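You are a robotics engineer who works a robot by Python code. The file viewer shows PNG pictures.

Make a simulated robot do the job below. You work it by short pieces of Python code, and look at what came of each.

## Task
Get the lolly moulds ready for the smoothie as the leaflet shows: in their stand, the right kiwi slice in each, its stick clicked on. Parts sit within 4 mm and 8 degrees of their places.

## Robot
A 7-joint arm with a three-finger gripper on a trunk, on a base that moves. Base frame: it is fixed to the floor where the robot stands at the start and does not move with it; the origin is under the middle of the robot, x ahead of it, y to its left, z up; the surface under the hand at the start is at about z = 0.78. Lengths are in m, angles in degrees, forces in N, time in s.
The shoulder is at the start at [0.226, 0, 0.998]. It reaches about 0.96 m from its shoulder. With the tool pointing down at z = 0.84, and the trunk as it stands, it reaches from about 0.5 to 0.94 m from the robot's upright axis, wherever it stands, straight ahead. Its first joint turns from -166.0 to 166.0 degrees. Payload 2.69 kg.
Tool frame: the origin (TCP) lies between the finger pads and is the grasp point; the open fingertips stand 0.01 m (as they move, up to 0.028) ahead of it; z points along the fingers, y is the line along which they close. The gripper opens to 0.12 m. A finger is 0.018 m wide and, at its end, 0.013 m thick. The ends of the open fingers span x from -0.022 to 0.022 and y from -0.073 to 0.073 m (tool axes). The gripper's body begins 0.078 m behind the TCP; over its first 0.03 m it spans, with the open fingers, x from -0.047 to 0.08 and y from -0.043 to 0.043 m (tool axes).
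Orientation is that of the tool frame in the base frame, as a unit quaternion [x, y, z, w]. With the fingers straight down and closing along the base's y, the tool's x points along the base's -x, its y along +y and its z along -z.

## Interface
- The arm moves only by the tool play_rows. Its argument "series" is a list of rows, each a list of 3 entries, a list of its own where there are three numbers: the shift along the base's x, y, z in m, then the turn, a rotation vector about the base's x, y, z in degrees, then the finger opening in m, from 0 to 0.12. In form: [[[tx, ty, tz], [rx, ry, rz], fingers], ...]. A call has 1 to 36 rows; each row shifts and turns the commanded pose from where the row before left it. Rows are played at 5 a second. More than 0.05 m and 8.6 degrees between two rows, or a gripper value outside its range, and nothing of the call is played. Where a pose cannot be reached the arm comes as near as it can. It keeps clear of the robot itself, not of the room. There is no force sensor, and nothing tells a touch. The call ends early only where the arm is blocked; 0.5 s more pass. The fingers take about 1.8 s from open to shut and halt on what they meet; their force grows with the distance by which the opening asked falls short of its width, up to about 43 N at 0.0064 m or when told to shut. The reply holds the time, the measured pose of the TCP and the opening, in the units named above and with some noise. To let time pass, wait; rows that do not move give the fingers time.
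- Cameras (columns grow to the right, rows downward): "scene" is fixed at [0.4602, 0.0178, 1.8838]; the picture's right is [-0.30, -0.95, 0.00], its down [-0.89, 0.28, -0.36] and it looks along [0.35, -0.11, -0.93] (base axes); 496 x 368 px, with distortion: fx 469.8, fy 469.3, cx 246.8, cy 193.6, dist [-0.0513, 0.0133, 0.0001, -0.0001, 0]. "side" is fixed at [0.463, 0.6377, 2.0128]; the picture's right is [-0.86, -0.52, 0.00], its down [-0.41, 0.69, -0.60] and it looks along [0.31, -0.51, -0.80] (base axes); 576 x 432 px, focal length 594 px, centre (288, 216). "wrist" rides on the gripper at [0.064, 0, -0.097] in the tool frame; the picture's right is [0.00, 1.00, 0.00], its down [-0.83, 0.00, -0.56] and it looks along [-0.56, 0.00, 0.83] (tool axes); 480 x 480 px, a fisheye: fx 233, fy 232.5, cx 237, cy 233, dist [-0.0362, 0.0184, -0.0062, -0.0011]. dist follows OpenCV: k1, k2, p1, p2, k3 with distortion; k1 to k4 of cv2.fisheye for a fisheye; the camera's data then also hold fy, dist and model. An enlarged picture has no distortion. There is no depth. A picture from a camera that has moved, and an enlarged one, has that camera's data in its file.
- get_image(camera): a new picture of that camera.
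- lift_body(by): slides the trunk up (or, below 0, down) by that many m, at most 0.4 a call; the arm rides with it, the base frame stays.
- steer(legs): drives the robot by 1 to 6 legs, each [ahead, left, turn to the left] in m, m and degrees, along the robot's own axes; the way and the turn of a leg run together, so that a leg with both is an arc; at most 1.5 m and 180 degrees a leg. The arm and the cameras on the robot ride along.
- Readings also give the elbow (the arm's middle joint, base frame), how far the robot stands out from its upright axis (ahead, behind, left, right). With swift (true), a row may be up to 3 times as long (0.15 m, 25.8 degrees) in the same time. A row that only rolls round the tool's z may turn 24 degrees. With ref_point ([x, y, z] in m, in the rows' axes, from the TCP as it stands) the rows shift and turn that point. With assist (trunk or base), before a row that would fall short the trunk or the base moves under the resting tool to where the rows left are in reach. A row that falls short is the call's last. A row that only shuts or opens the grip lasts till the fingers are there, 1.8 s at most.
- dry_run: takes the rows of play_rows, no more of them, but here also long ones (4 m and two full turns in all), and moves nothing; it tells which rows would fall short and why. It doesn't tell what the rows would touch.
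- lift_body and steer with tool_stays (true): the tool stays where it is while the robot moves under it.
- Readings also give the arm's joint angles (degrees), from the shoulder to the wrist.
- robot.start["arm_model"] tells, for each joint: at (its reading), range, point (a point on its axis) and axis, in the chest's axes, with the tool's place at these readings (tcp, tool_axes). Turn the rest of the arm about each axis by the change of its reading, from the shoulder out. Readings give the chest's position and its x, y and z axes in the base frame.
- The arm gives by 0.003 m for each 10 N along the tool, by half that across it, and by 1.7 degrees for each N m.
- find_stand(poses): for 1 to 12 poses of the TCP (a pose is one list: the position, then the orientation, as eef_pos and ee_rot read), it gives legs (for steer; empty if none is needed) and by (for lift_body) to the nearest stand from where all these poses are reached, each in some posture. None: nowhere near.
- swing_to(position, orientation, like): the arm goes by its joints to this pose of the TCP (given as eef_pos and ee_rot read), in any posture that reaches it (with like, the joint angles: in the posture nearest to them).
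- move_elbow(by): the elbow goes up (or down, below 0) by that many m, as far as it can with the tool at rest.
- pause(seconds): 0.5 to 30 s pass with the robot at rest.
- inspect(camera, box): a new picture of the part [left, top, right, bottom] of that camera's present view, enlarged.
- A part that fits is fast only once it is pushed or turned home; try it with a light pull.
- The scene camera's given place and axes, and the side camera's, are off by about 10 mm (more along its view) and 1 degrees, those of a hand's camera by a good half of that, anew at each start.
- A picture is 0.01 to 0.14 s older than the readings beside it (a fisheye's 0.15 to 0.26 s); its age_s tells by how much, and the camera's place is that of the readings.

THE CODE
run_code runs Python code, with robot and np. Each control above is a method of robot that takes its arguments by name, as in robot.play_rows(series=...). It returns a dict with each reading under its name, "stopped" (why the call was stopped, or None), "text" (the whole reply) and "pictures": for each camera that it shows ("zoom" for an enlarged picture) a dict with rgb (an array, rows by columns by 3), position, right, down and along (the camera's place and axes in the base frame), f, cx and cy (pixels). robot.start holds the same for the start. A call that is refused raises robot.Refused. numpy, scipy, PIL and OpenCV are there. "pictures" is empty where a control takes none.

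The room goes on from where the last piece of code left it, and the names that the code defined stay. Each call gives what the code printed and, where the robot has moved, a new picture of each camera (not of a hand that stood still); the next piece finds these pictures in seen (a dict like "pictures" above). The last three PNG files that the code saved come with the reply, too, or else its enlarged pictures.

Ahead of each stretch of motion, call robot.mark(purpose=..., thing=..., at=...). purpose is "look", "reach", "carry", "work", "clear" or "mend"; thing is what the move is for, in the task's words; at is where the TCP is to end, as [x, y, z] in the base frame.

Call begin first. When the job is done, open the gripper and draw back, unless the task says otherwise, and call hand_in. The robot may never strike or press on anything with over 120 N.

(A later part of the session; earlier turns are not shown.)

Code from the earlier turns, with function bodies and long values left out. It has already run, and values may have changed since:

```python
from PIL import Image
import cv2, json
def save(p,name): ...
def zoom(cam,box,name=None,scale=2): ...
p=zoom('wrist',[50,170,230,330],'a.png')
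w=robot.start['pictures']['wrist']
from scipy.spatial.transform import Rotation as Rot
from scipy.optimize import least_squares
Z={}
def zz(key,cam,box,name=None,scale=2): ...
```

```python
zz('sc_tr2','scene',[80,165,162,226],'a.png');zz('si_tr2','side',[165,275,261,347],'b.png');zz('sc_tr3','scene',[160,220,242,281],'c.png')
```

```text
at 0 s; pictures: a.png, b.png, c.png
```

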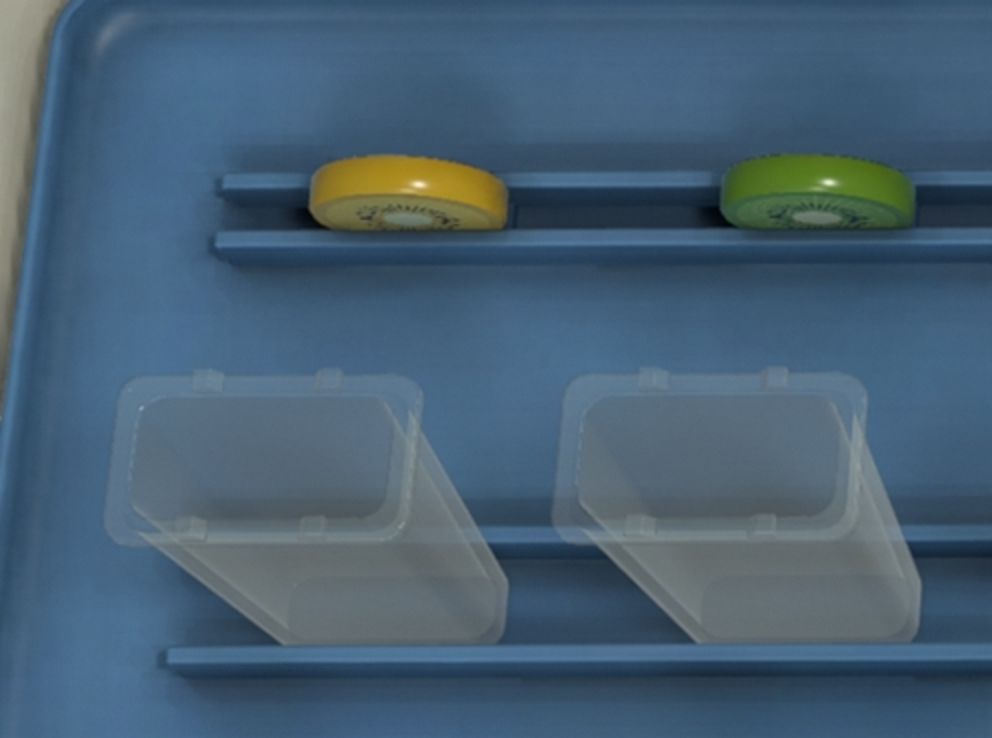

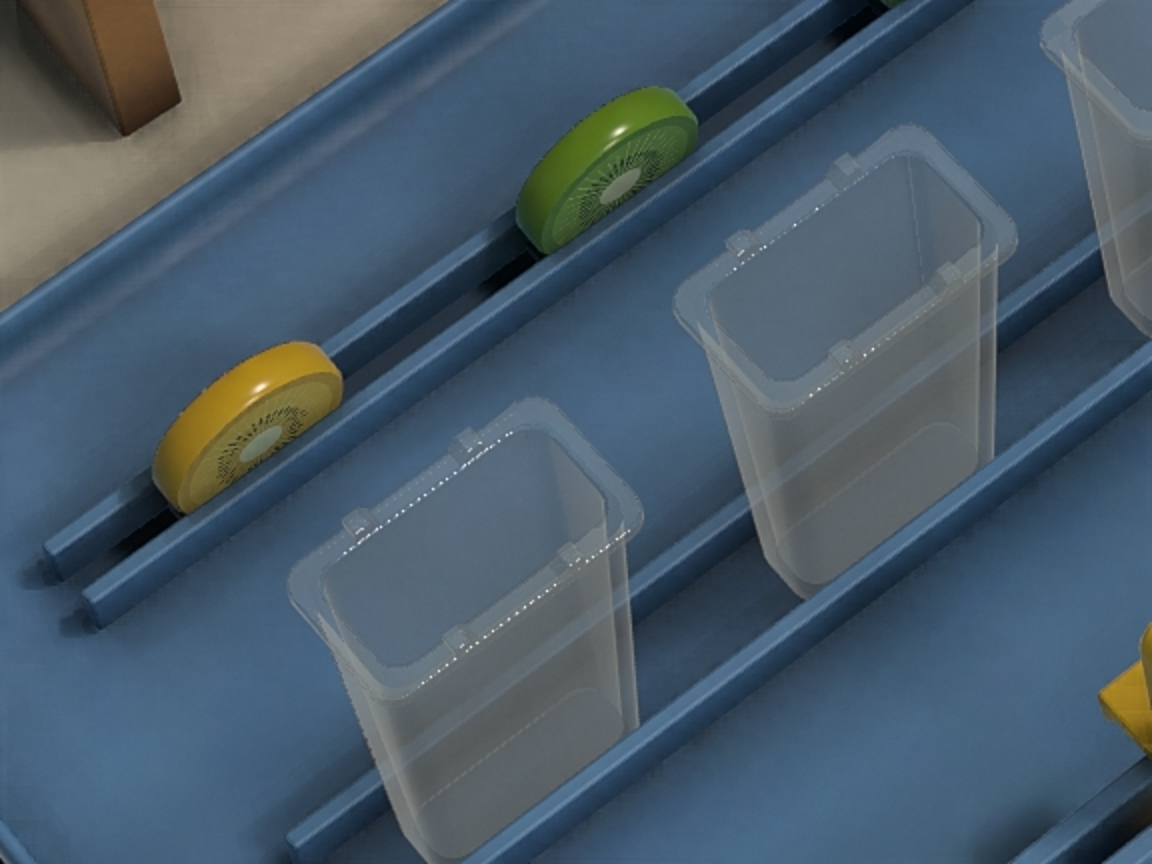

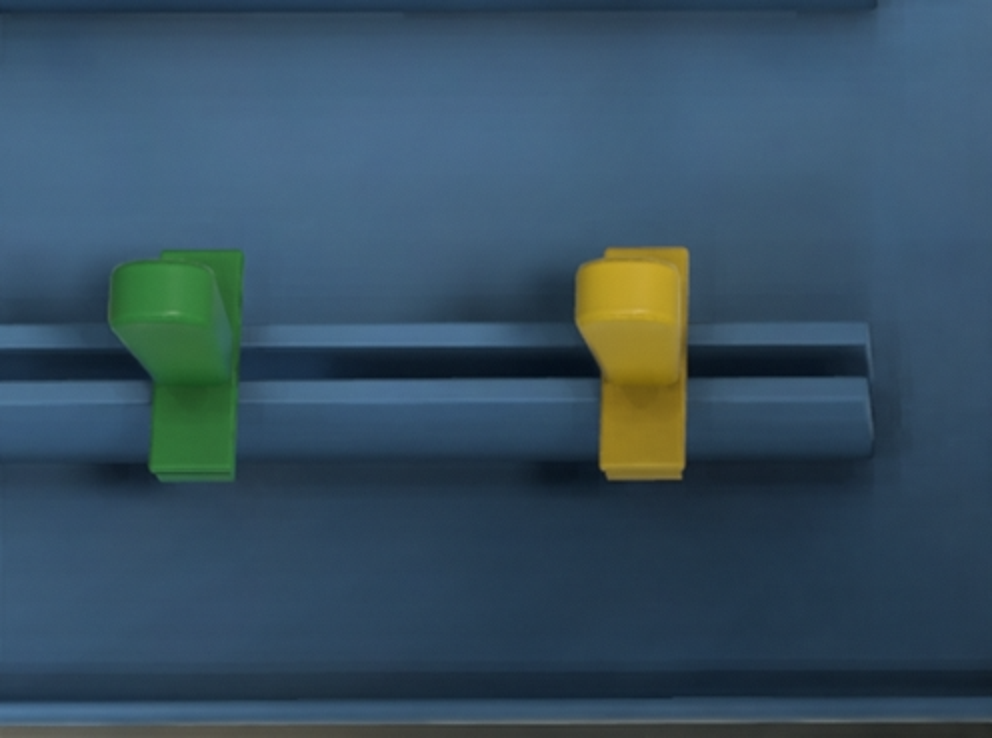

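```python
zz('sc_tr4','scene',[72,220,154,281],'a.png');zz('si_tr3','side',[265,265,361,337],'b.png');zz('si_tr4','side',[195,318,291,390],'c.png')
```

```text
at 0 s; pictures: a.png, b.png, c.png
```

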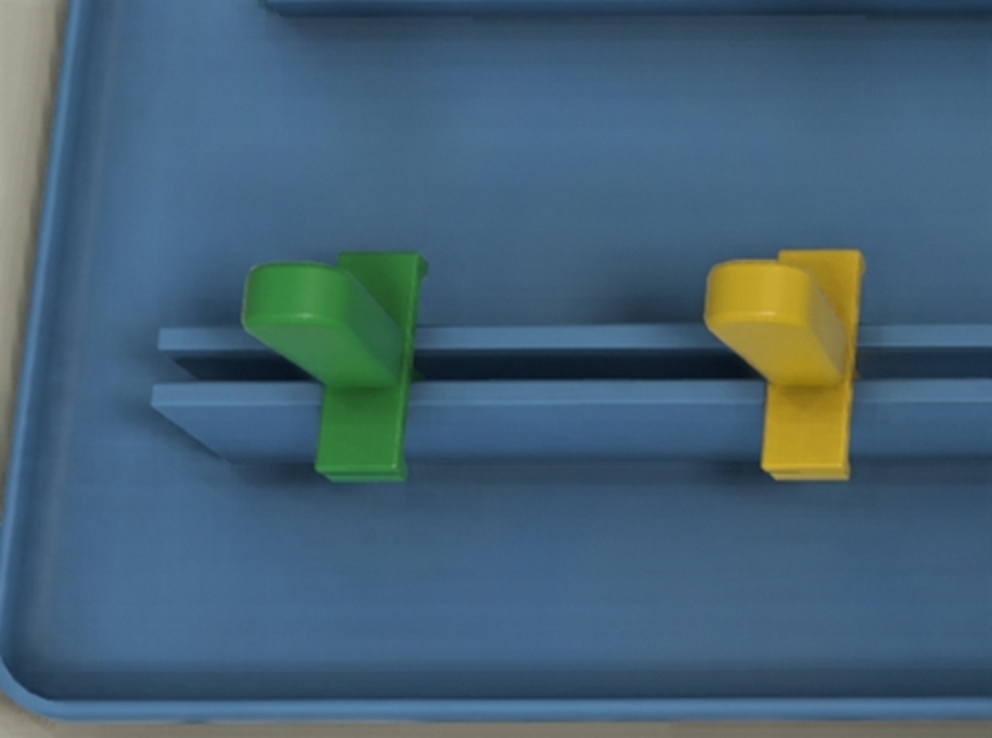

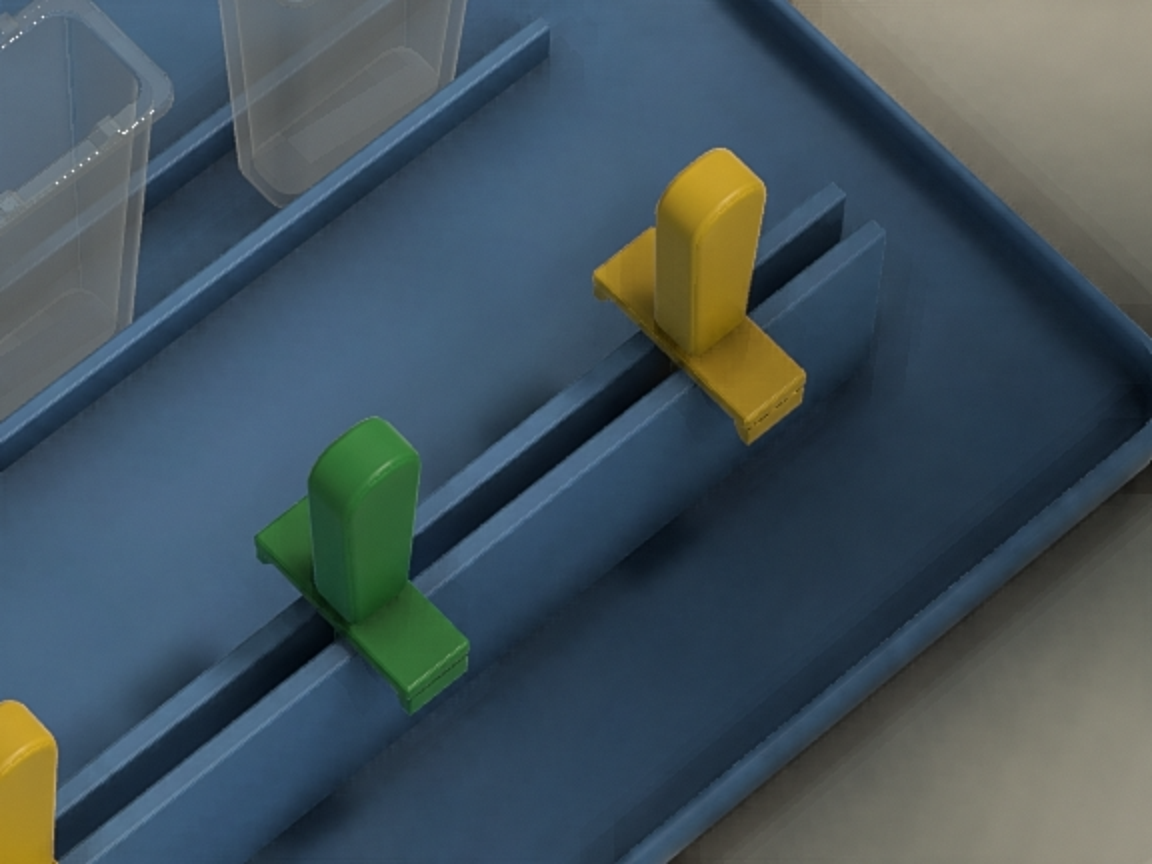

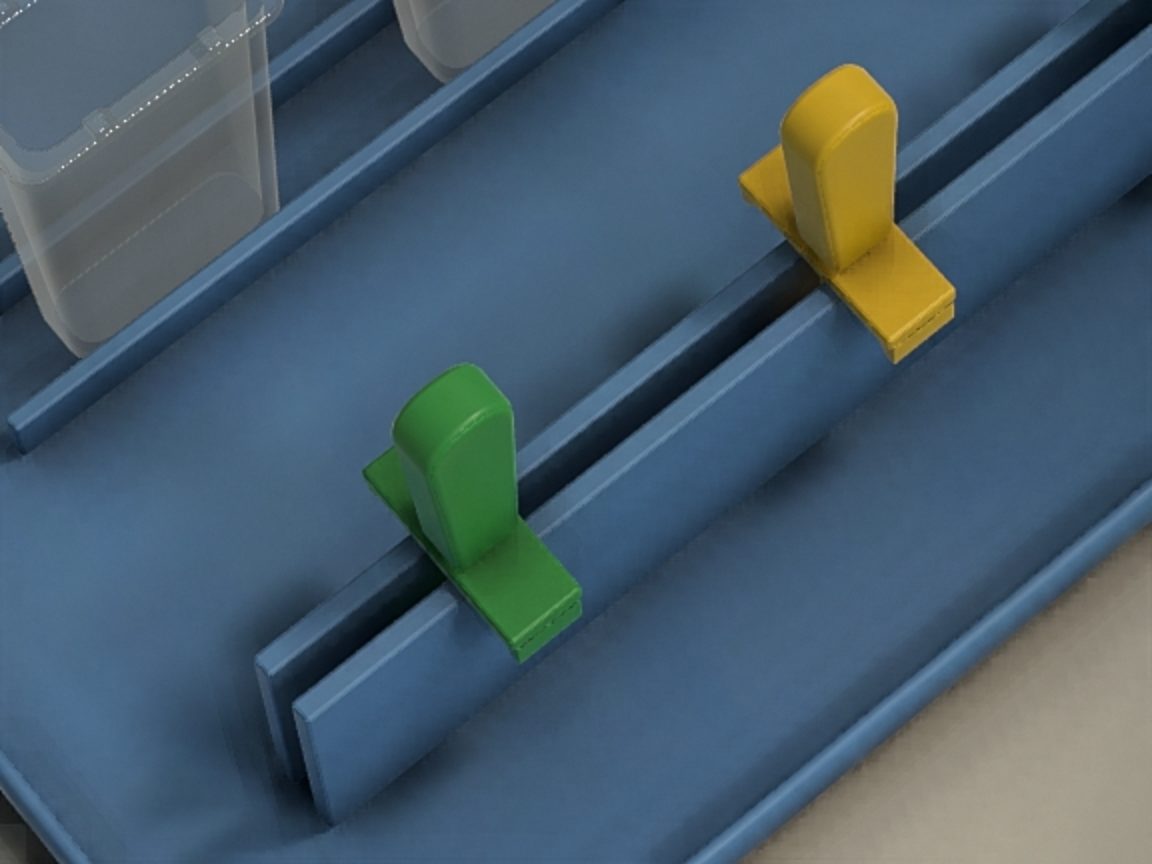

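```python
def pose_of(r): return np.array(r['eef_pos'],float),Rot.from_quat(r['ee_rot'])
def wz(key,box,name=None,scale=2):
    r=robot.inspect(camera='wrist',box=box);p=dict(r['pictures']['zoom']);p['cam']='wrist';p['scale']=scale;p['box']=box
    p['eef']=r.get('eef_pos');p['q']=r.get('ee_rot');Z[key]=p
    if name:
        im=Image.fromarray(np.asarray(p['rgb']).astype(np.uint8))
        im.resize((im.width*scale,im.height*scale),Image.BICUBIC).save(name)
    return r
r=wz('w0_a',[110,215,190,295],'a.png');wz('w0_b',[268,210,348,290],'b.png');wz('w0_c',[290,250,370,330],'c.png')
print({k:v for k,v in r.items() if k!='pictures'})
for k in ('w0_a','w0_b','w0_c'):print({a:b for a,b in Z[k].items() if a!='rgb'})
```

```text
{'stopped': None, 'text': '4.82 times; it has an f, cx and cy of its own', '4.82 times; it has an f, cx and cy of its own': ''}
{'position': array([ 0.4818, -0.1611,  1.1932]), 'right': array([-4.e-03,  1.e+00, -6.e-04]), 'down': array([0.8316, 0.0037, 0.5554]), 'along': array([ 0.5554,  0.0016, -0.8316]), 'f': 1122.1, 'cx': 710.1, 'cy': 115.3, 'age_s': 0.187, 'cam': 'wrist', 'scale': 2, 'box': [110, 215, 190, 295], 'eef': None, 'q': None}
{'position': array([ 0.4818, -0.1611,  1.1932]), 'right': array([-4.e-03,  1.e+00, -6.e-04]), 'down': array([0.8316, 0.0037, 0.5554]), 'along': array([ 0.5554,  0.0016, -0.8316]), 'f': 1201.5, 'cx': -161.5, 'cy': 139.8, 'age_s': 0.187, 'cam': 'wrist', 'scale': 2, 'box': [268, 210, 348, 290], 'eef': None, 'q': None}
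{'position': array([ 0.4818, -0.1611,  1.1932]), 'right': array([-4.e-03,  1.e+00, -6.e-04]), 'down': array([0.8316, 0.0037, 0.5554]), 'along': array([ 0.5554,  0.0016, -0.8316]), 'f': 1015.4, 'cx': -236.0, 'cy': -59.9, 'age_s': 0.187, 'cam': 'wrist', 'scale': 2, 'box': [290, 250, 370, 330], 'eef': None, 'q': None}
at 0 s; pictures: a.png, b.png, c.png
```

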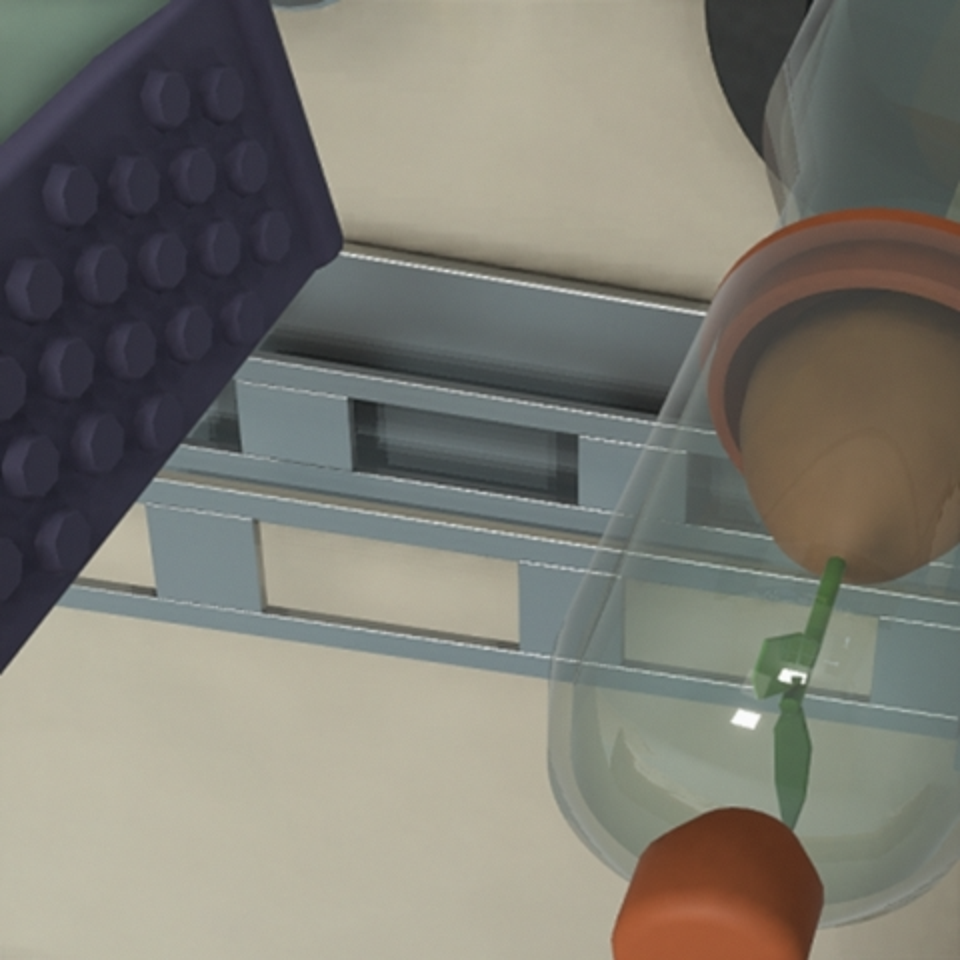

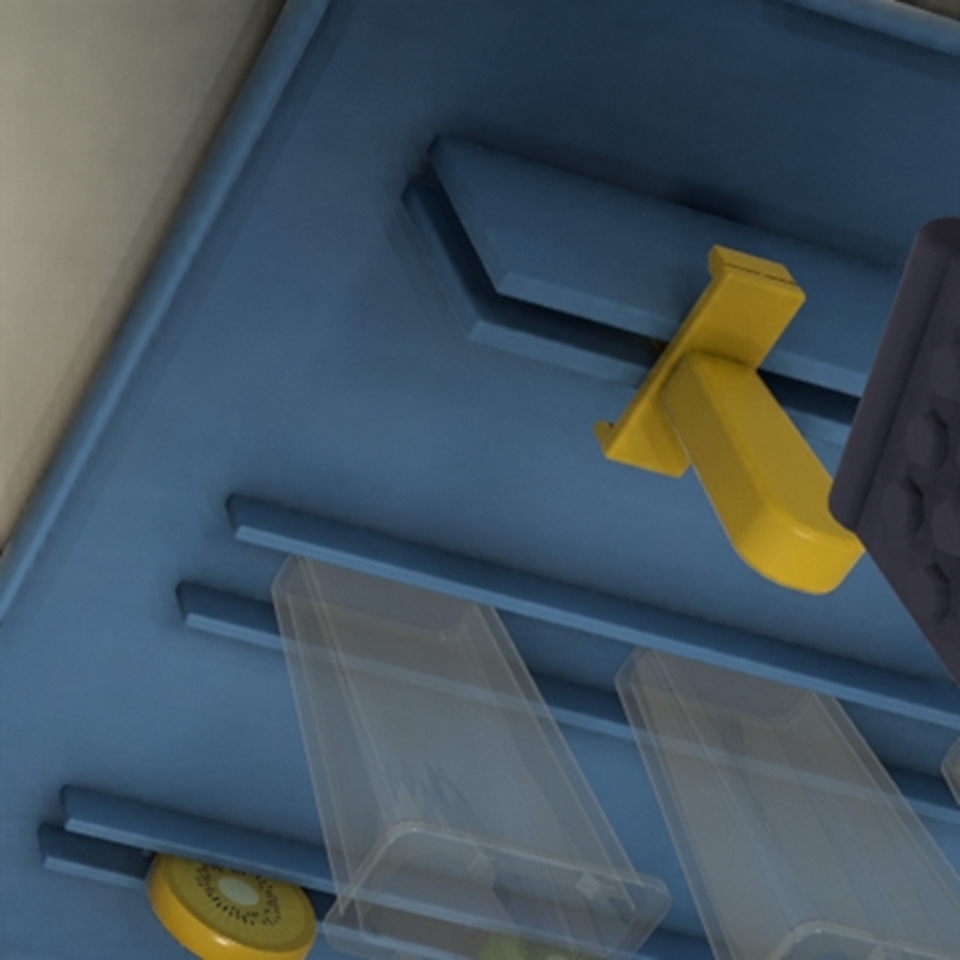

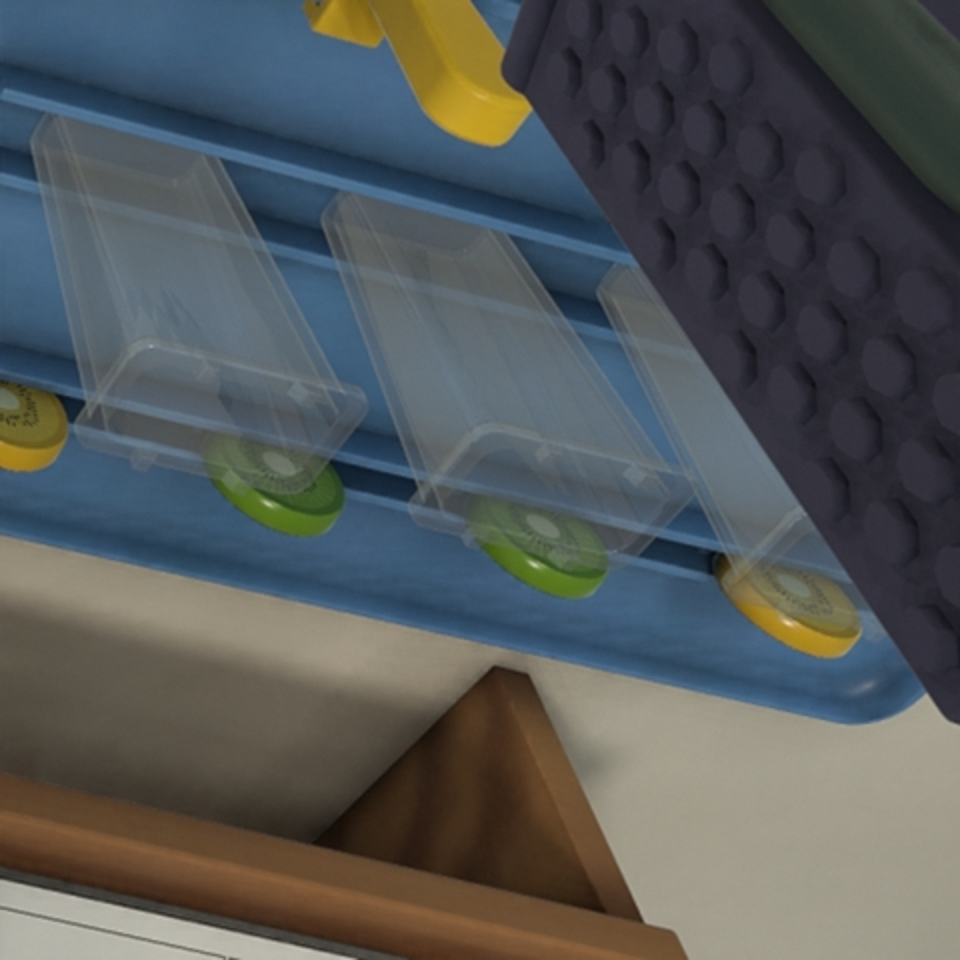

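```python
OBS=[]
def add(key,**kw):
    for n,uv in kw.items(): OBS.append((key,n,uv))
add('sc_st1',H0bl=(259,256),H0br=(519,229),H0fl=(279,377),H0fr=(541,348),H1bl=(621,218),H1br=(879,192),H1fl=(644,337),H1fr=(904,311),WLbo=(136,191),WLbi=(148,190),WLfo=(181,462),WLfi=(193,461),Bfl=(156,612),Bbl=(93,247))
add('sc_st2',H1br=(55,280),H1fr=(82,397),H2bl=(158,269),H2br=(411,243),H2fl=(184,386),H2fr=(438,360),H3bl=(510,233),H3br=(762,207),H3fl=(540,349),H3fr=(793,323),WRbi=(836,125),WRbo=(847,124),WRfi=(909,389),WRfo=(920,387),Bfr=(829,540))
add('si_st1',H0bl=(260,424),H0br=(416,290),H0fl=(355,486),H0fr=(511,349),H1bl=(475,234),H1br=(623,102),H1fl=(571,293),H1fr=(718,162),H2bl=(681,51),H2fl=(776,109),WLbo=(133,441),WLbi=(141,436),WLfo=(349,591),WLfi=(357,585),Bfl=(370,776),Bbl=(75,577))
add('si_st2',H0br=(116,709),H0fr=(210,769),H1bl=(175,654),H1br=(323,524),H1fl=(271,714),H1fr=(417,582),H2bl=(381,471),H2br=(524,346),H2fl=(476,530),H2fr=(617,403),H3bl=(579,297),H3br=(715,176),H3fl=(673,353),H3fr=(809,232),WRbi=(707,98),WRbo=(713,93),WRfi=(917,222),WRfo=(923,217),Bfr=(920,409))
add('sc_tr1',M2bl=(130,371),M2br=(254,370),M2fl=(122,521),M2fr=(247,520),M3bl=(579,369),M3br=(702,368),M3fl=(575,519),M3fr=(699,518),K2=(260,214),K3=(674,212),RMfRb=(875,643),RMfRf=(875,659),RMbRb=(876,524),RMbRf=(876,539),RKfRb=(878,224),RKfRf=(878,240),RKbRb=(878,166),RKbRf=(878,181))
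add('sc_tr2',M0bl=(205,376),M0br=(327,375),M0fl=(189,524),M0fr=(312,523),M1bl=(651,374),M1br=(774,373),M1fl=(639,522),M1fr=(762,521),K0=(407,218),K1=(819,218),RKbLb=(224,175),RKbLf=(222,190),RKfLb=(217,233),RKfLf=(216,248),RMfLb=(167,648),RMfLf=(166,663))
add('si_tr1',M3bl=(549,263),M3br=(644,195),M3fl=(654,363),M3fr=(750,293),M2bl=(205,514),M2br=(304,442),M2fl=(308,619),M2fr=(407,545),K2=(62,481),K3=(389,247),RMfRb=(838,437),RMfRf=(851,448),RKfRb=(541,155),RKfRf=(553,165),RKbRb=(501,115),RKbRf=(513,125))
add('si_tr2',M0bl=(357,518),M0br=(467,437),M0fl=(456,636),M0fr=(568,552),M1bl=(740,240),M1br=(845,162),M1fl=(842,350),M1fr=(947,270),K0=(262,443),K1=(620,187),RKbLb=(42,545),RKbLf=(53,556),RKfLb=(81,593),RKfLf=(92,604))
add('sc_tr4',S0bl=(340,253),S0br=(420,252),S0fl=(315,468),S0fr=(398,469),S1bl=(780,250),S1br=(860,250),S1fl=(762,467),S1fr=(845,467),RSbLb=(160,329),RSbLf=(159,349),RSfLb=(153,384),RSfLf=(151,403))
add('sc_tr3',S2bl=(162,251),S2br=(243,251),S2fl=(150,468),S2fr=(233,468),S3bl=(606,248),S3br=(688,248),S3fl=(601,466),S3fr=(685,466),RSbRb=(868,323),RSbRf=(868,345),RSfRb=(867,377),RSfRf=(867,398))
add('si_tr4',S0bl=(362,470),S0fl=(513,645),S0fr=(581,590),S1bl=(739,179),S1fl=(890,345),S1fr=(956,291),RSbLb=(255,659),RSbLf=(268,672),RSfLb=(293,705),RSfLf=(307,719),RMfLb=(8,417),RMfLf=(19,429))
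add('si_tr3',S2bl=(255,538),S2fl=(407,699),S2fr=(469,646),S3bl=(593,273),S3fl=(745,423),S3fr=(806,373),RSbRb=(833,182),RSbRf=(846,196),RSfRb=(873,220),RSfRf=(886,234))
add('w0_a',H1fr=(254,518),H1fl=(518,561),H1br=(262,611),H1bl=(519,651),H2fl=(146,504),H2bl=(157,597),H0fr=(622,576),H0br=(623,665),H0fl=(879,617),H0bl=(870,700))
add('w0_b',S3fr=(723,275),S3fl=(805,293),S3br=(606,457),S3bl=(682,476),RSfRf=(507,273),RSfRb=(497,292),RSbRf=(481,320),RSbRb=(469,338),K3=(237,890),RMfRf=(241,527),RMfRb=(236,540),RMbRf=(189,614),RMbRb=(184,627),RKfRf=(70,817),RKfRb=(65,829),RKbRf=(48,857),RKbRb=(43,868))
add('w0_c',K2=(280,463),K1=(542,524),K0=(790,585))
for k in ('w0_a','w0_b','w0_c'): Z[k]['view']='w0'
def camRT(p):
    M=np.array([p['right'],p['down'],p['along']],float).T
    u,s,vt=np.linalg.svd(M);return u@vt,np.array(p['position'],float)
CAL={'scene':np.zeros(6),'side':np.zeros(6),'wrist':np.zeros(6)};VN={}
def cam(p,cal=None,vn=None):
    cal=cal or CAL; vn=VN if vn is None else vn
    R,t=camRT(p);d=cal[p['cam']]
    v=p.get('view')
    t=t+R@d[:3];R2=R@Rot.from_rotvec(d[3:]).as_matrix()
    if v in vn:
        e=vn[v];dR=Rot.from_rotvec(e[3:]).as_matrix()
        piv=np.array(p['position'])+R@np.array([0,-0.001,0.116])
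        t=piv+dR@(t-piv)+e[:3];R2=dR@R2
    return R2,t
def proj(p,X,cal=None,vn=None):
    R,t=cam(p,cal,vn);c=(np.asarray(X,float)-t)@R
    s=p.get('scale',1)
    return np.stack([(p['f']*c[...,0]/c[...,2]+p['cx'])*s,(p['f']*c[...,1]/c[...,2]+p['cy'])*s],-1)
def ray(p,uv):
    R,t=cam(p);s=p.get('scale',1)
    d=R@np.array([(uv[0]/s-p['cx'])/p['f'],(uv[1]/s-p['cy'])/p['f'],1]);return t,d/np.linalg.norm(d)
def onz(key,uv,z):
    t,d=ray(Z[key],uv);return t+d*(z-t[2])/d[2]
def tri(lst):
    A=np.zeros((3,3));b=np.zeros(3)
    for k,uv in lst:
        t,d=ray(Z[k],uv);P=np.eye(3)-np.outer(d,d);A+=P;b+=P@t
    return np.linalg.solve(A,b)
PT={}
def level_group(n):
    if n[0]=='H' or n[0]=='W':return 'top'
    if n[0]=='B':return 'base'
    if n[0] in 'MSK':return n[0]
    if n[:2] in('RM','RK','RS'):return n[:2]
    return None
def bundle(extra=None,verbose=True):
    global CAL,VN
    from scipy.sparse import lil_matrix
    names=sorted({n for _,n,_ in OBS});
    def nv(n):return len({Z[k].get('view',Z[k]['cam']) for k,m,_ in OBS if m==n})
    names=[n for n in names if nv(n)>=2]
    obs=[o for o in OBS if o[1] in names]
    views=sorted({Z[k]['view'] for k,_,_ in obs if 'view' in Z[k]})
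    X0=np.array([PT[n] if n in PT else tri([(k,uv) for k,m,uv in obs if m==n]) for n in names])
    idx={n:i for i,n in enumerate(names)}
    bykey={}
    for k,n,uv in obs: bykey.setdefault(k,[]).append((idx[n],uv))
    bykey={k:(np.array([a for a,_ in v]),np.array([b for _,b in v],float)) for k,v in bykey.items()}
    groups={}
    for n in names:
        g=level_group(n)
        if g:groups.setdefault(g,[]).append(idx[n])
    def unpack(x):
        cal={'scene':x[0:6],'side':x[6:12],'wrist':x[12:18]}
        vn={v:x[18+6*i:24+6*i] for i,v in enumerate(views)}
        return cal,vn,x[18+6*len(views):].reshape(-1,3)
    def res(x):
        cal,vn,X=unpack(x);r=[]
        for k,(ii,uv) in bykey.items():
            r.append(((proj(Z[k],X[ii],cal,vn)-uv)/1.5).ravel())
        for c in('scene','side'):r.append(cal[c]/np.array([.007,.007,.012,.012,.012,.012]))
        r.append(cal['wrist']/np.array([.004,.004,.005,.007,.007,.007]))
        for v in views:r.append(vn[v]/np.array([.0006,.0006,.0006,.002,.002,.002]))
        for g,ii in groups.items():r.append((X[ii,2]-X[ii,2].mean())/0.0005)
        if extra:r.append(extra(cal,vn,X,idx))
        return np.concatenate(r)
    x0=np.concatenate([CAL['scene'],CAL['side'],CAL['wrist']]+[VN.get(v,np.zeros(6)) for v in views]+[X0.ravel()])
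    s=least_squares(res,x0,x_scale=0.001,loss='soft_l1',f_scale=2.0,max_nfev=40)
    CAL,VN,X=unpack(s.x)
    for n in names:PT[n]=X[idx[n]].copy()
    if verbose:
        np.set_printoptions(precision=4,suppress=True,linewidth=160)
        for c in CAL:print(c,CAL[c][:3]*1000,np.degrees(CAL[c][3:]))
        for v in VN:print(v,VN[v][:3]*1000,np.degrees(VN[v][3:]))
        for k,(ii,uv) in bykey.items():
            e=proj(Z[k],X[ii])-uv;m=np.linalg.norm(e,axis=1);print(k,'rms %.1f'%np.sqrt((m**2).mean()),'max %.1f'%m.max(),names[ii[m.argmax()]],end=' | ')
        print()
    return s,idx
s,idx=bundle()
for n in sorted(PT):print(n,PT[n])
```

```text
scene [-11.6173   2.2929  -2.0885] [-0.2877  0.1048  0.3002]
side [ 6.6215 -0.9824 -0.466 ] [ 0.2561 -0.012   0.0457]
wrist [-1.8664  1.0687  1.4607] [ 0.2783 -0.1672 -0.0013]
w0 [ 0.0315 -0.0408 -0.0041] [-0.0088  0.0233 -0.0057]
sc_st1 rms 1.3 max 2.6 H0br | sc_st2 rms 0.6 max 1.1 H1br | si_st1 rms 1.1 max 1.6 WLfi | si_st2 rms 0.6 max 1.0 H1fr | sc_tr1 rms 0.9 max 1.6 RMfRb | sc_tr2 rms 1.0 max 2.0 K0 | si_tr1 rms 0.8 max 1.5 M3fr | si_tr2 rms 0.9 max 1.6 K0 | sc_tr4 rms 1.0 max 2.2 RSbLf | sc_tr3 rms 1.2 max 2.2 S3fr | si_tr4 rms 0.8 max 1.8 RSbLf | si_tr3 rms 1.3 max 2.1 S2fl | w0_a rms 0.9 max 1.7 H0bl | w0_b rms 1.2 max 2.3 S3fl | w0_c rms 1.0 max 1.3 K1 | 
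Bbl [ 0.8676 -0.2656  0.7903]
Bfl [ 0.7866 -0.2492  0.7907]
Bfr [ 0.7216 -0.5595  0.7906]
H0bl [ 0.835  -0.2819  0.8454]
H0br [ 0.824  -0.3331  0.8457]
H0fl [ 0.8094 -0.2763  0.8461]
H0fr [ 0.7986 -0.328   0.8459]
H1bl [ 0.8201 -0.354   0.8457]
H1br [ 0.8093 -0.4055  0.8456]
H1fl [ 0.7944 -0.3485  0.8462]
H1fr [ 0.7837 -0.4     0.8458]
H2bl [ 0.805  -0.4262  0.8458]
H2br [ 0.7942 -0.4777  0.8458]
H2fl [ 0.7793 -0.4205  0.8462]
H2fr [ 0.7686 -0.472   0.8459]
H3bl [ 0.7899 -0.498   0.8458]
H3br [ 0.7793 -0.5496  0.8458]
H3fl [ 0.7644 -0.4927  0.8459]
H3fr [ 0.7536 -0.5441  0.8458]
K0 [0.9839 0.2077 0.8078]
K1 [0.9577 0.1272 0.8077]
K2 [0.9319 0.0468 0.808 ]
K3 [ 0.906  -0.0343  0.8077]
M0bl [0.9262 0.2385 0.8865]
M0br [0.9188 0.2161 0.887 ]
M0fl [0.898  0.2477 0.8861]
M0fr [0.8905 0.2251 0.8868]
M1bl [0.9003 0.1579 0.8864]
M1br [0.893  0.1353 0.8869]
M1fl [0.872  0.1669 0.8863]
M1fr [0.8647 0.1444 0.887 ]
M2bl [0.8743 0.0772 0.8866]
M2br [0.867  0.0548 0.8869]
M2fl [0.8459 0.0863 0.8866]
M2fr [0.8387 0.0639 0.8869]
M3bl [ 0.8486 -0.0033  0.8865]
M3br [ 0.8412 -0.0255  0.8868]
M3fl [0.8201 0.0058 0.8866]
M3fr [ 0.8126 -0.0164  0.887 ]
RKbLb [1.0094 0.2436 0.8004]
RKbLf [1.0061 0.2445 0.8005]
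RKbRb [ 0.906  -0.078   0.8006]
RKbRf [ 0.9027 -0.0771  0.8005]
RKfLb [0.997  0.2477 0.8003]
RKfLf [0.9937 0.2485 0.8004]
RKfRb [ 0.8937 -0.074   0.8003]
RKfRf [ 0.8903 -0.0731  0.8002]
RMbRb [ 0.831  -0.054   0.8011]
RMbRf [ 0.8278 -0.0532  0.8009]
RMfLb [0.91   0.2753 0.8012]
RMfLf [0.907  0.2761 0.8012]
RMfRb [ 0.807  -0.046   0.8009]
RMfRf [ 0.8037 -0.0452  0.8007]
RSbLb [0.8331 0.3    0.8381]
RSbLf [0.8295 0.3009 0.8382]
RSbRb [ 0.7295 -0.0216  0.8383]
RSbRf [ 0.7257 -0.0202  0.8382]
RSfLb [0.8228 0.3034 0.8381]
RSfLf [0.8192 0.3043 0.8383]
RSfRb [ 0.7194 -0.0184  0.8382]
RSfRf [ 0.7157 -0.0172  0.8379]
S0bl [0.8359 0.2632 0.8417]
S0fl [0.7956 0.2762 0.8418]
S0fr [0.7909 0.2616 0.8415]
S1bl [0.8099 0.1827 0.8418]
S1fl [0.7696 0.1957 0.8417]
S1fr [0.7649 0.1808 0.8416]
S2bl [0.7838 0.1021 0.8417]
S2fl [0.7436 0.1153 0.8413]
S2fr [0.7391 0.1004 0.8414]
S3bl [0.7579 0.0216 0.8421]
S3br [0.7533 0.0068 0.842 ]
S3fl [0.7179 0.0344 0.8414]
S3fr [0.7134 0.0192 0.8415]
WLbi [ 0.8553 -0.2658  0.8457]
WLbo [ 0.856  -0.2635  0.8458]
WLfi [ 0.7974 -0.2532  0.8458]
WLfo [ 0.798  -0.2509  0.8458]
WRbi [ 0.7914 -0.5724  0.8457]
WRbo [ 0.7909 -0.5747  0.8457]
WRfi [ 0.7334 -0.5599  0.8458]
WRfo [ 0.733  -0.5622  0.8458]
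at 0 s; pictures: none, as the robot has not moved
```

```python
def full(camn,pic):
    p=dict(pic);p['cam']=camn;p['scale']=1;return p
def undist(pic,uv):
    K=np.array([[pic['f'],0,pic['cx']],[0,pic.get('fy',pic['f']),pic['cy']],[0,0,1]]);a=np.array(uv,float).reshape(-1,1,2)
    if pic.get('model')=='fisheye':n=cv2.fisheye.undistortPoints(a,K,np.array(pic['dist']))
    elif 'dist' in pic:n=cv2.undistortPoints(a,K,np.array(pic['dist']))
    else:return tuple(uv)
    n=n.ravel();return (n[0]*pic['f']+pic['cx'],n[1]*pic['f']+pic['cy'])
for c in('scene','side','wrist'):Z['F'+c]=full(c,robot.start['pictures'][c])
U=lambda c,uv:('F'+c,undist(Z['F'+c],uv))
print('plant top',tri([('sc_st1',(522,642)),('si_st1',(920,232)),('si_st2',(620,652))]))
print('plant base',onz(*U('side',(388,229)),0.81))
for uv in [(472,316),(240,305),(5,297),(446,100)]:print('table',onz(*U('scene',uv),0.787))
for a,b in [((117,141),(166,267)),((303,148),(319,172)),((95,6),(103,140)),((303,12),(268,60)),((110,133),(162,259)),((292,139),(304,174))]:
    print('leaflet',tri([U('scene',a),U('side',b)]))
def quat(psi): return (Rot.from_euler('z',psi,degrees=True)*Rot.from_quat([0,1,0,0])).as_quat()
poses=[[0.988,0.206,0.82]+list(quat(72.15)),[0.735,0.02,0.87]+list(quat(72.15)),[0.772,-0.521,0.87]+list(quat(78.25)),[0.772,-0.521,1.0]+list(quat(78.25)),[0.817,-0.305,0.87]+list(quat(78.25)),[0.988,0.206,1.0]+list(quat(72.15))]
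r=robot.find_stand(poses=[[float(v) for v in p] for p in poses]);print(r)
r=robot.dry_run(series=[[[0.283,0.15,-0.1],[0,0,72],0.06],[[0,0,-0.12],[0,0,0],0.06]]);print(r)
```

```text
plant top [ 0.6935 -0.243   1.0274]
plant base [ 0.692  -0.2369  0.81  ]
table [ 0.4131 -0.5007  0.787 ]
table [ 0.6055 -0.0008  0.787 ]
table [0.7909 0.5176 0.787 ]
table [ 0.9541 -0.7059  0.787 ]
leaflet [1.06   0.1655 0.875 ]
leaflet [ 0.899  -0.2527  0.8846]
leaflet [1.2098 0.1066 1.1513]
leaflet [ 1.0669 -0.2863  1.1444]
leaflet [1.059  0.1709 0.9177]
leaflet [ 0.936  -0.2402  0.8683]
{'stopped': None, 'text': 'legs: [[0.225, -0.075, 0.0]]\nby: 0.0', 'legs': [[0.225, -0.075, 0.0]], 'by': 0.0, 'pictures': {}}
{'stopped': None, 'text': 'every row is in reach', 'every row is in reach': '', 'pictures': {}}
at 0 s; pictures: scene, wrist, side
```

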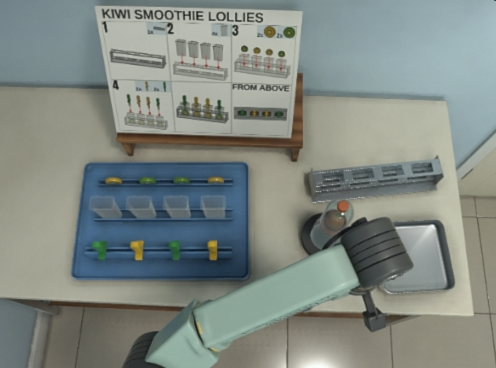

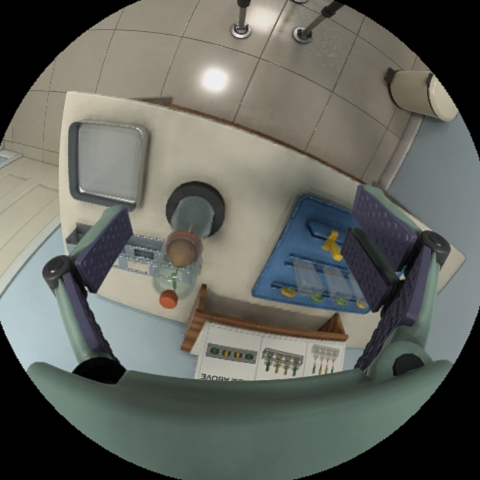

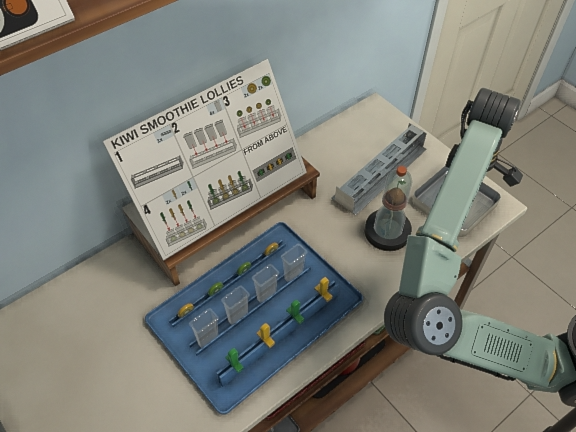

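```python
AM=robot.start['arm_model']
def fk(q,chest):
    T=np.eye(4);pts=[]
    for i in range(7):
        a=np.array(AM['axis'][i]);a=a/np.linalg.norm(a);p=np.array(AM['point'][i])
        pts.append((T@np.append(p,1))[:3]+chest)
        R=Rot.from_rotvec(a*np.radians(q[i]-AM['at'][i])).as_matrix();M=np.eye(4);M[:3,:3]=R;M[:3,3]=p-R@p;T=T@M
    return np.array(pts),(T@np.append(AM['tcp'],1))[:3]+chest,T[:3,:3]
def show(r):
    print({k:r[k] for k in('stopped','time_s','eef_pos','ee_rot','finger_gap','joint angles','elbow','robot x, y, heading','chest position') if k in r})
robot.mark(purpose='reach',thing='lolly moulds',at=[0.727,-0.21,1.097])
r=robot.steer(legs=[[0.18,-0.05,0]]);show(r);print(r['text'])
LAST=r
```

```text
{'stopped': None, 'time_s': 1.8, 'eef_pos': [0.7284, -0.2112, 1.0968], 'ee_rot': [0.0, 1.0, 0.0, 0.0], 'finger_gap': 0.12, 'joint angles': [-34.6, 114.6, 53.7, 105.6, 53.3, 114.0, 92.7], 'elbow': [0.6851, 0.108, 1.1646], 'robot x, y, heading': [0.1793, -0.0498, -0.1], 'chest position': [0.3081, -0.0493, 0.9971]}
time_s: 1.8
eef_pos: [0.7284, -0.2112, 1.0968]
ee_rot: [0.0, 1.0, 0.0, 0.0]
finger_gap: 0.12
joint angles: [-34.6, 114.6, 53.7, 105.6, 53.3, 114.0, 92.7]
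elbow: [0.6851, 0.108, 1.1646]
trunk travel left (down, up): [-0.575, 0.038]
robot x, y, heading: [0.1793, -0.0498, -0.1]
stands out: [0.601, 0.306, 0.306, 0.306]
chest position: [0.3081, -0.0493, 0.9971]
chest axes: [[1.0, 0.0, -0.0003], [0.0, 1.0, 0.0], [0.0003, 0.0, 1.0]]
at 2 s; pictures: scene, wrist, side
```

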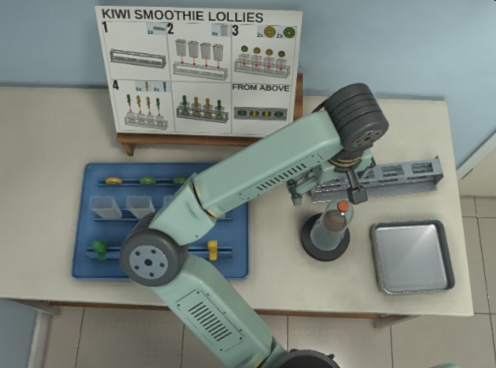

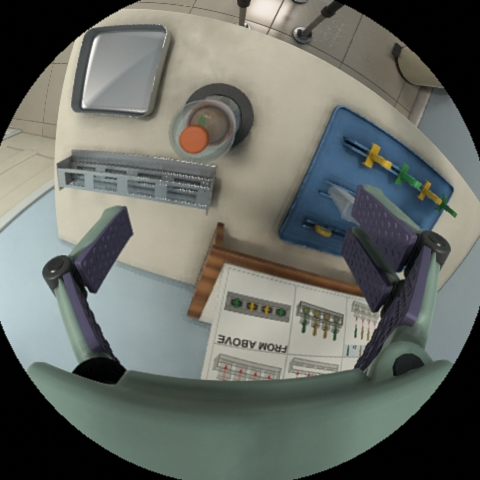

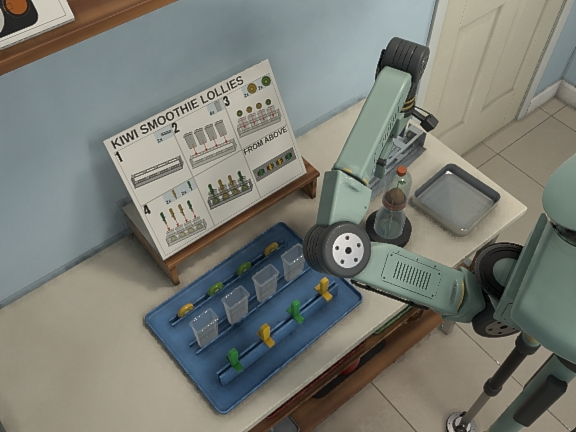

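```python
def wv(view,key,box,name=None,scale=2):
    wz(key,box,name,scale);Z[key]['view']=view;Z[key]['eef']=LAST['eef_pos'];Z[key]['q']=LAST['ee_rot']
wv('w1','w1_a',[140,145,220,225],'a.png');wv('w1','w1_b',[55,135,145,225],'b.png');wv('w1','w1_c',[310,125,410,225],'c.png')
print({a:b for a,b in Z['w1_a'].items() if a!='rgb'})
def pred(key,pref=None):
    p=Z[key];H,W=p['rgb'].shape[:2];out=[]
    for n in sorted(PT):
        if pref and not n.startswith(pref):continue
        R,t=cam(p)
        if (PT[n]-t)@R[:,2]<0.01:continue
        uv=proj(p,PT[n])
        if 0<uv[0]<W*p['scale'] and 0<uv[1]<H*p['scale']:out.append('%s=(%d,%d)'%(n,round(uv[0]),round(uv[1])))
    print(key,','.join(out))
for k in('w1_a','w1_b','w1_c'):pred(k)
```

```text
{'position': array([ 0.6638, -0.2103,  1.1935]), 'right': array([-0.0034,  1.    , -0.0004]), 'down': array([0.8314, 0.003 , 0.5556]), 'along': array([ 0.5556,  0.0016, -0.8314]), 'f': 1201.5, 'cx': 567.8, 'cy': 518.6, 'age_s': 0.201, 'cam': 'wrist', 'scale': 2, 'box': [140, 145, 220, 225], 'eef': [0.7284, -0.2112, 1.0968], 'q': [0.0, 1.0, 0.0, 0.0], 'view': 'w1'}
w1_a Bbl=(853,749),Bfl=(920,315),H0bl=(703,721),H0br=(369,657),H0fl=(722,572),H0fr=(373,503),H1bl=(231,634),H1fl=(231,476),WLbi=(813,834),WLbo=(827,838),WLfi=(868,496),WLfo=(884,500)
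w1_b Bfr=(247,264),H1br=(821,651),H1fr=(813,559),H2bl=(739,637),H2br=(532,597),H2fl=(729,543),H2fr=(514,501),H3bl=(449,581),H3br=(232,541),H3fl=(425,484),H3fr=(200,439),WRbi=(170,586),WRbo=(161,584),WRfi=(89,353),WRfo=(79,351)
w1_c K3=(89,904),M1fl=(923,952),M1fr=(859,931),M2bl=(601,959),M2br=(532,937),M2fl=(680,872),M2fr=(609,849),M3bl=(345,879),M3br=(271,856),M3fl=(416,785),M3fr=(340,760),RMbRb=(72,693),RMbRf=(77,684),RMfRb=(114,620),RMfRf=(119,610),RSbRb=(332,375),RSbRf=(343,358),RSfRb=(359,331),RSfRf=(368,315),S2bl=(729,592),S2fl=(856,438),S2fr=(807,419),S3bl=(470,494),S3br=(420,476),S3fl=(583,327),S3fr=(528,307)
at 2 s; pictures: a.png, b.png, c.png
```

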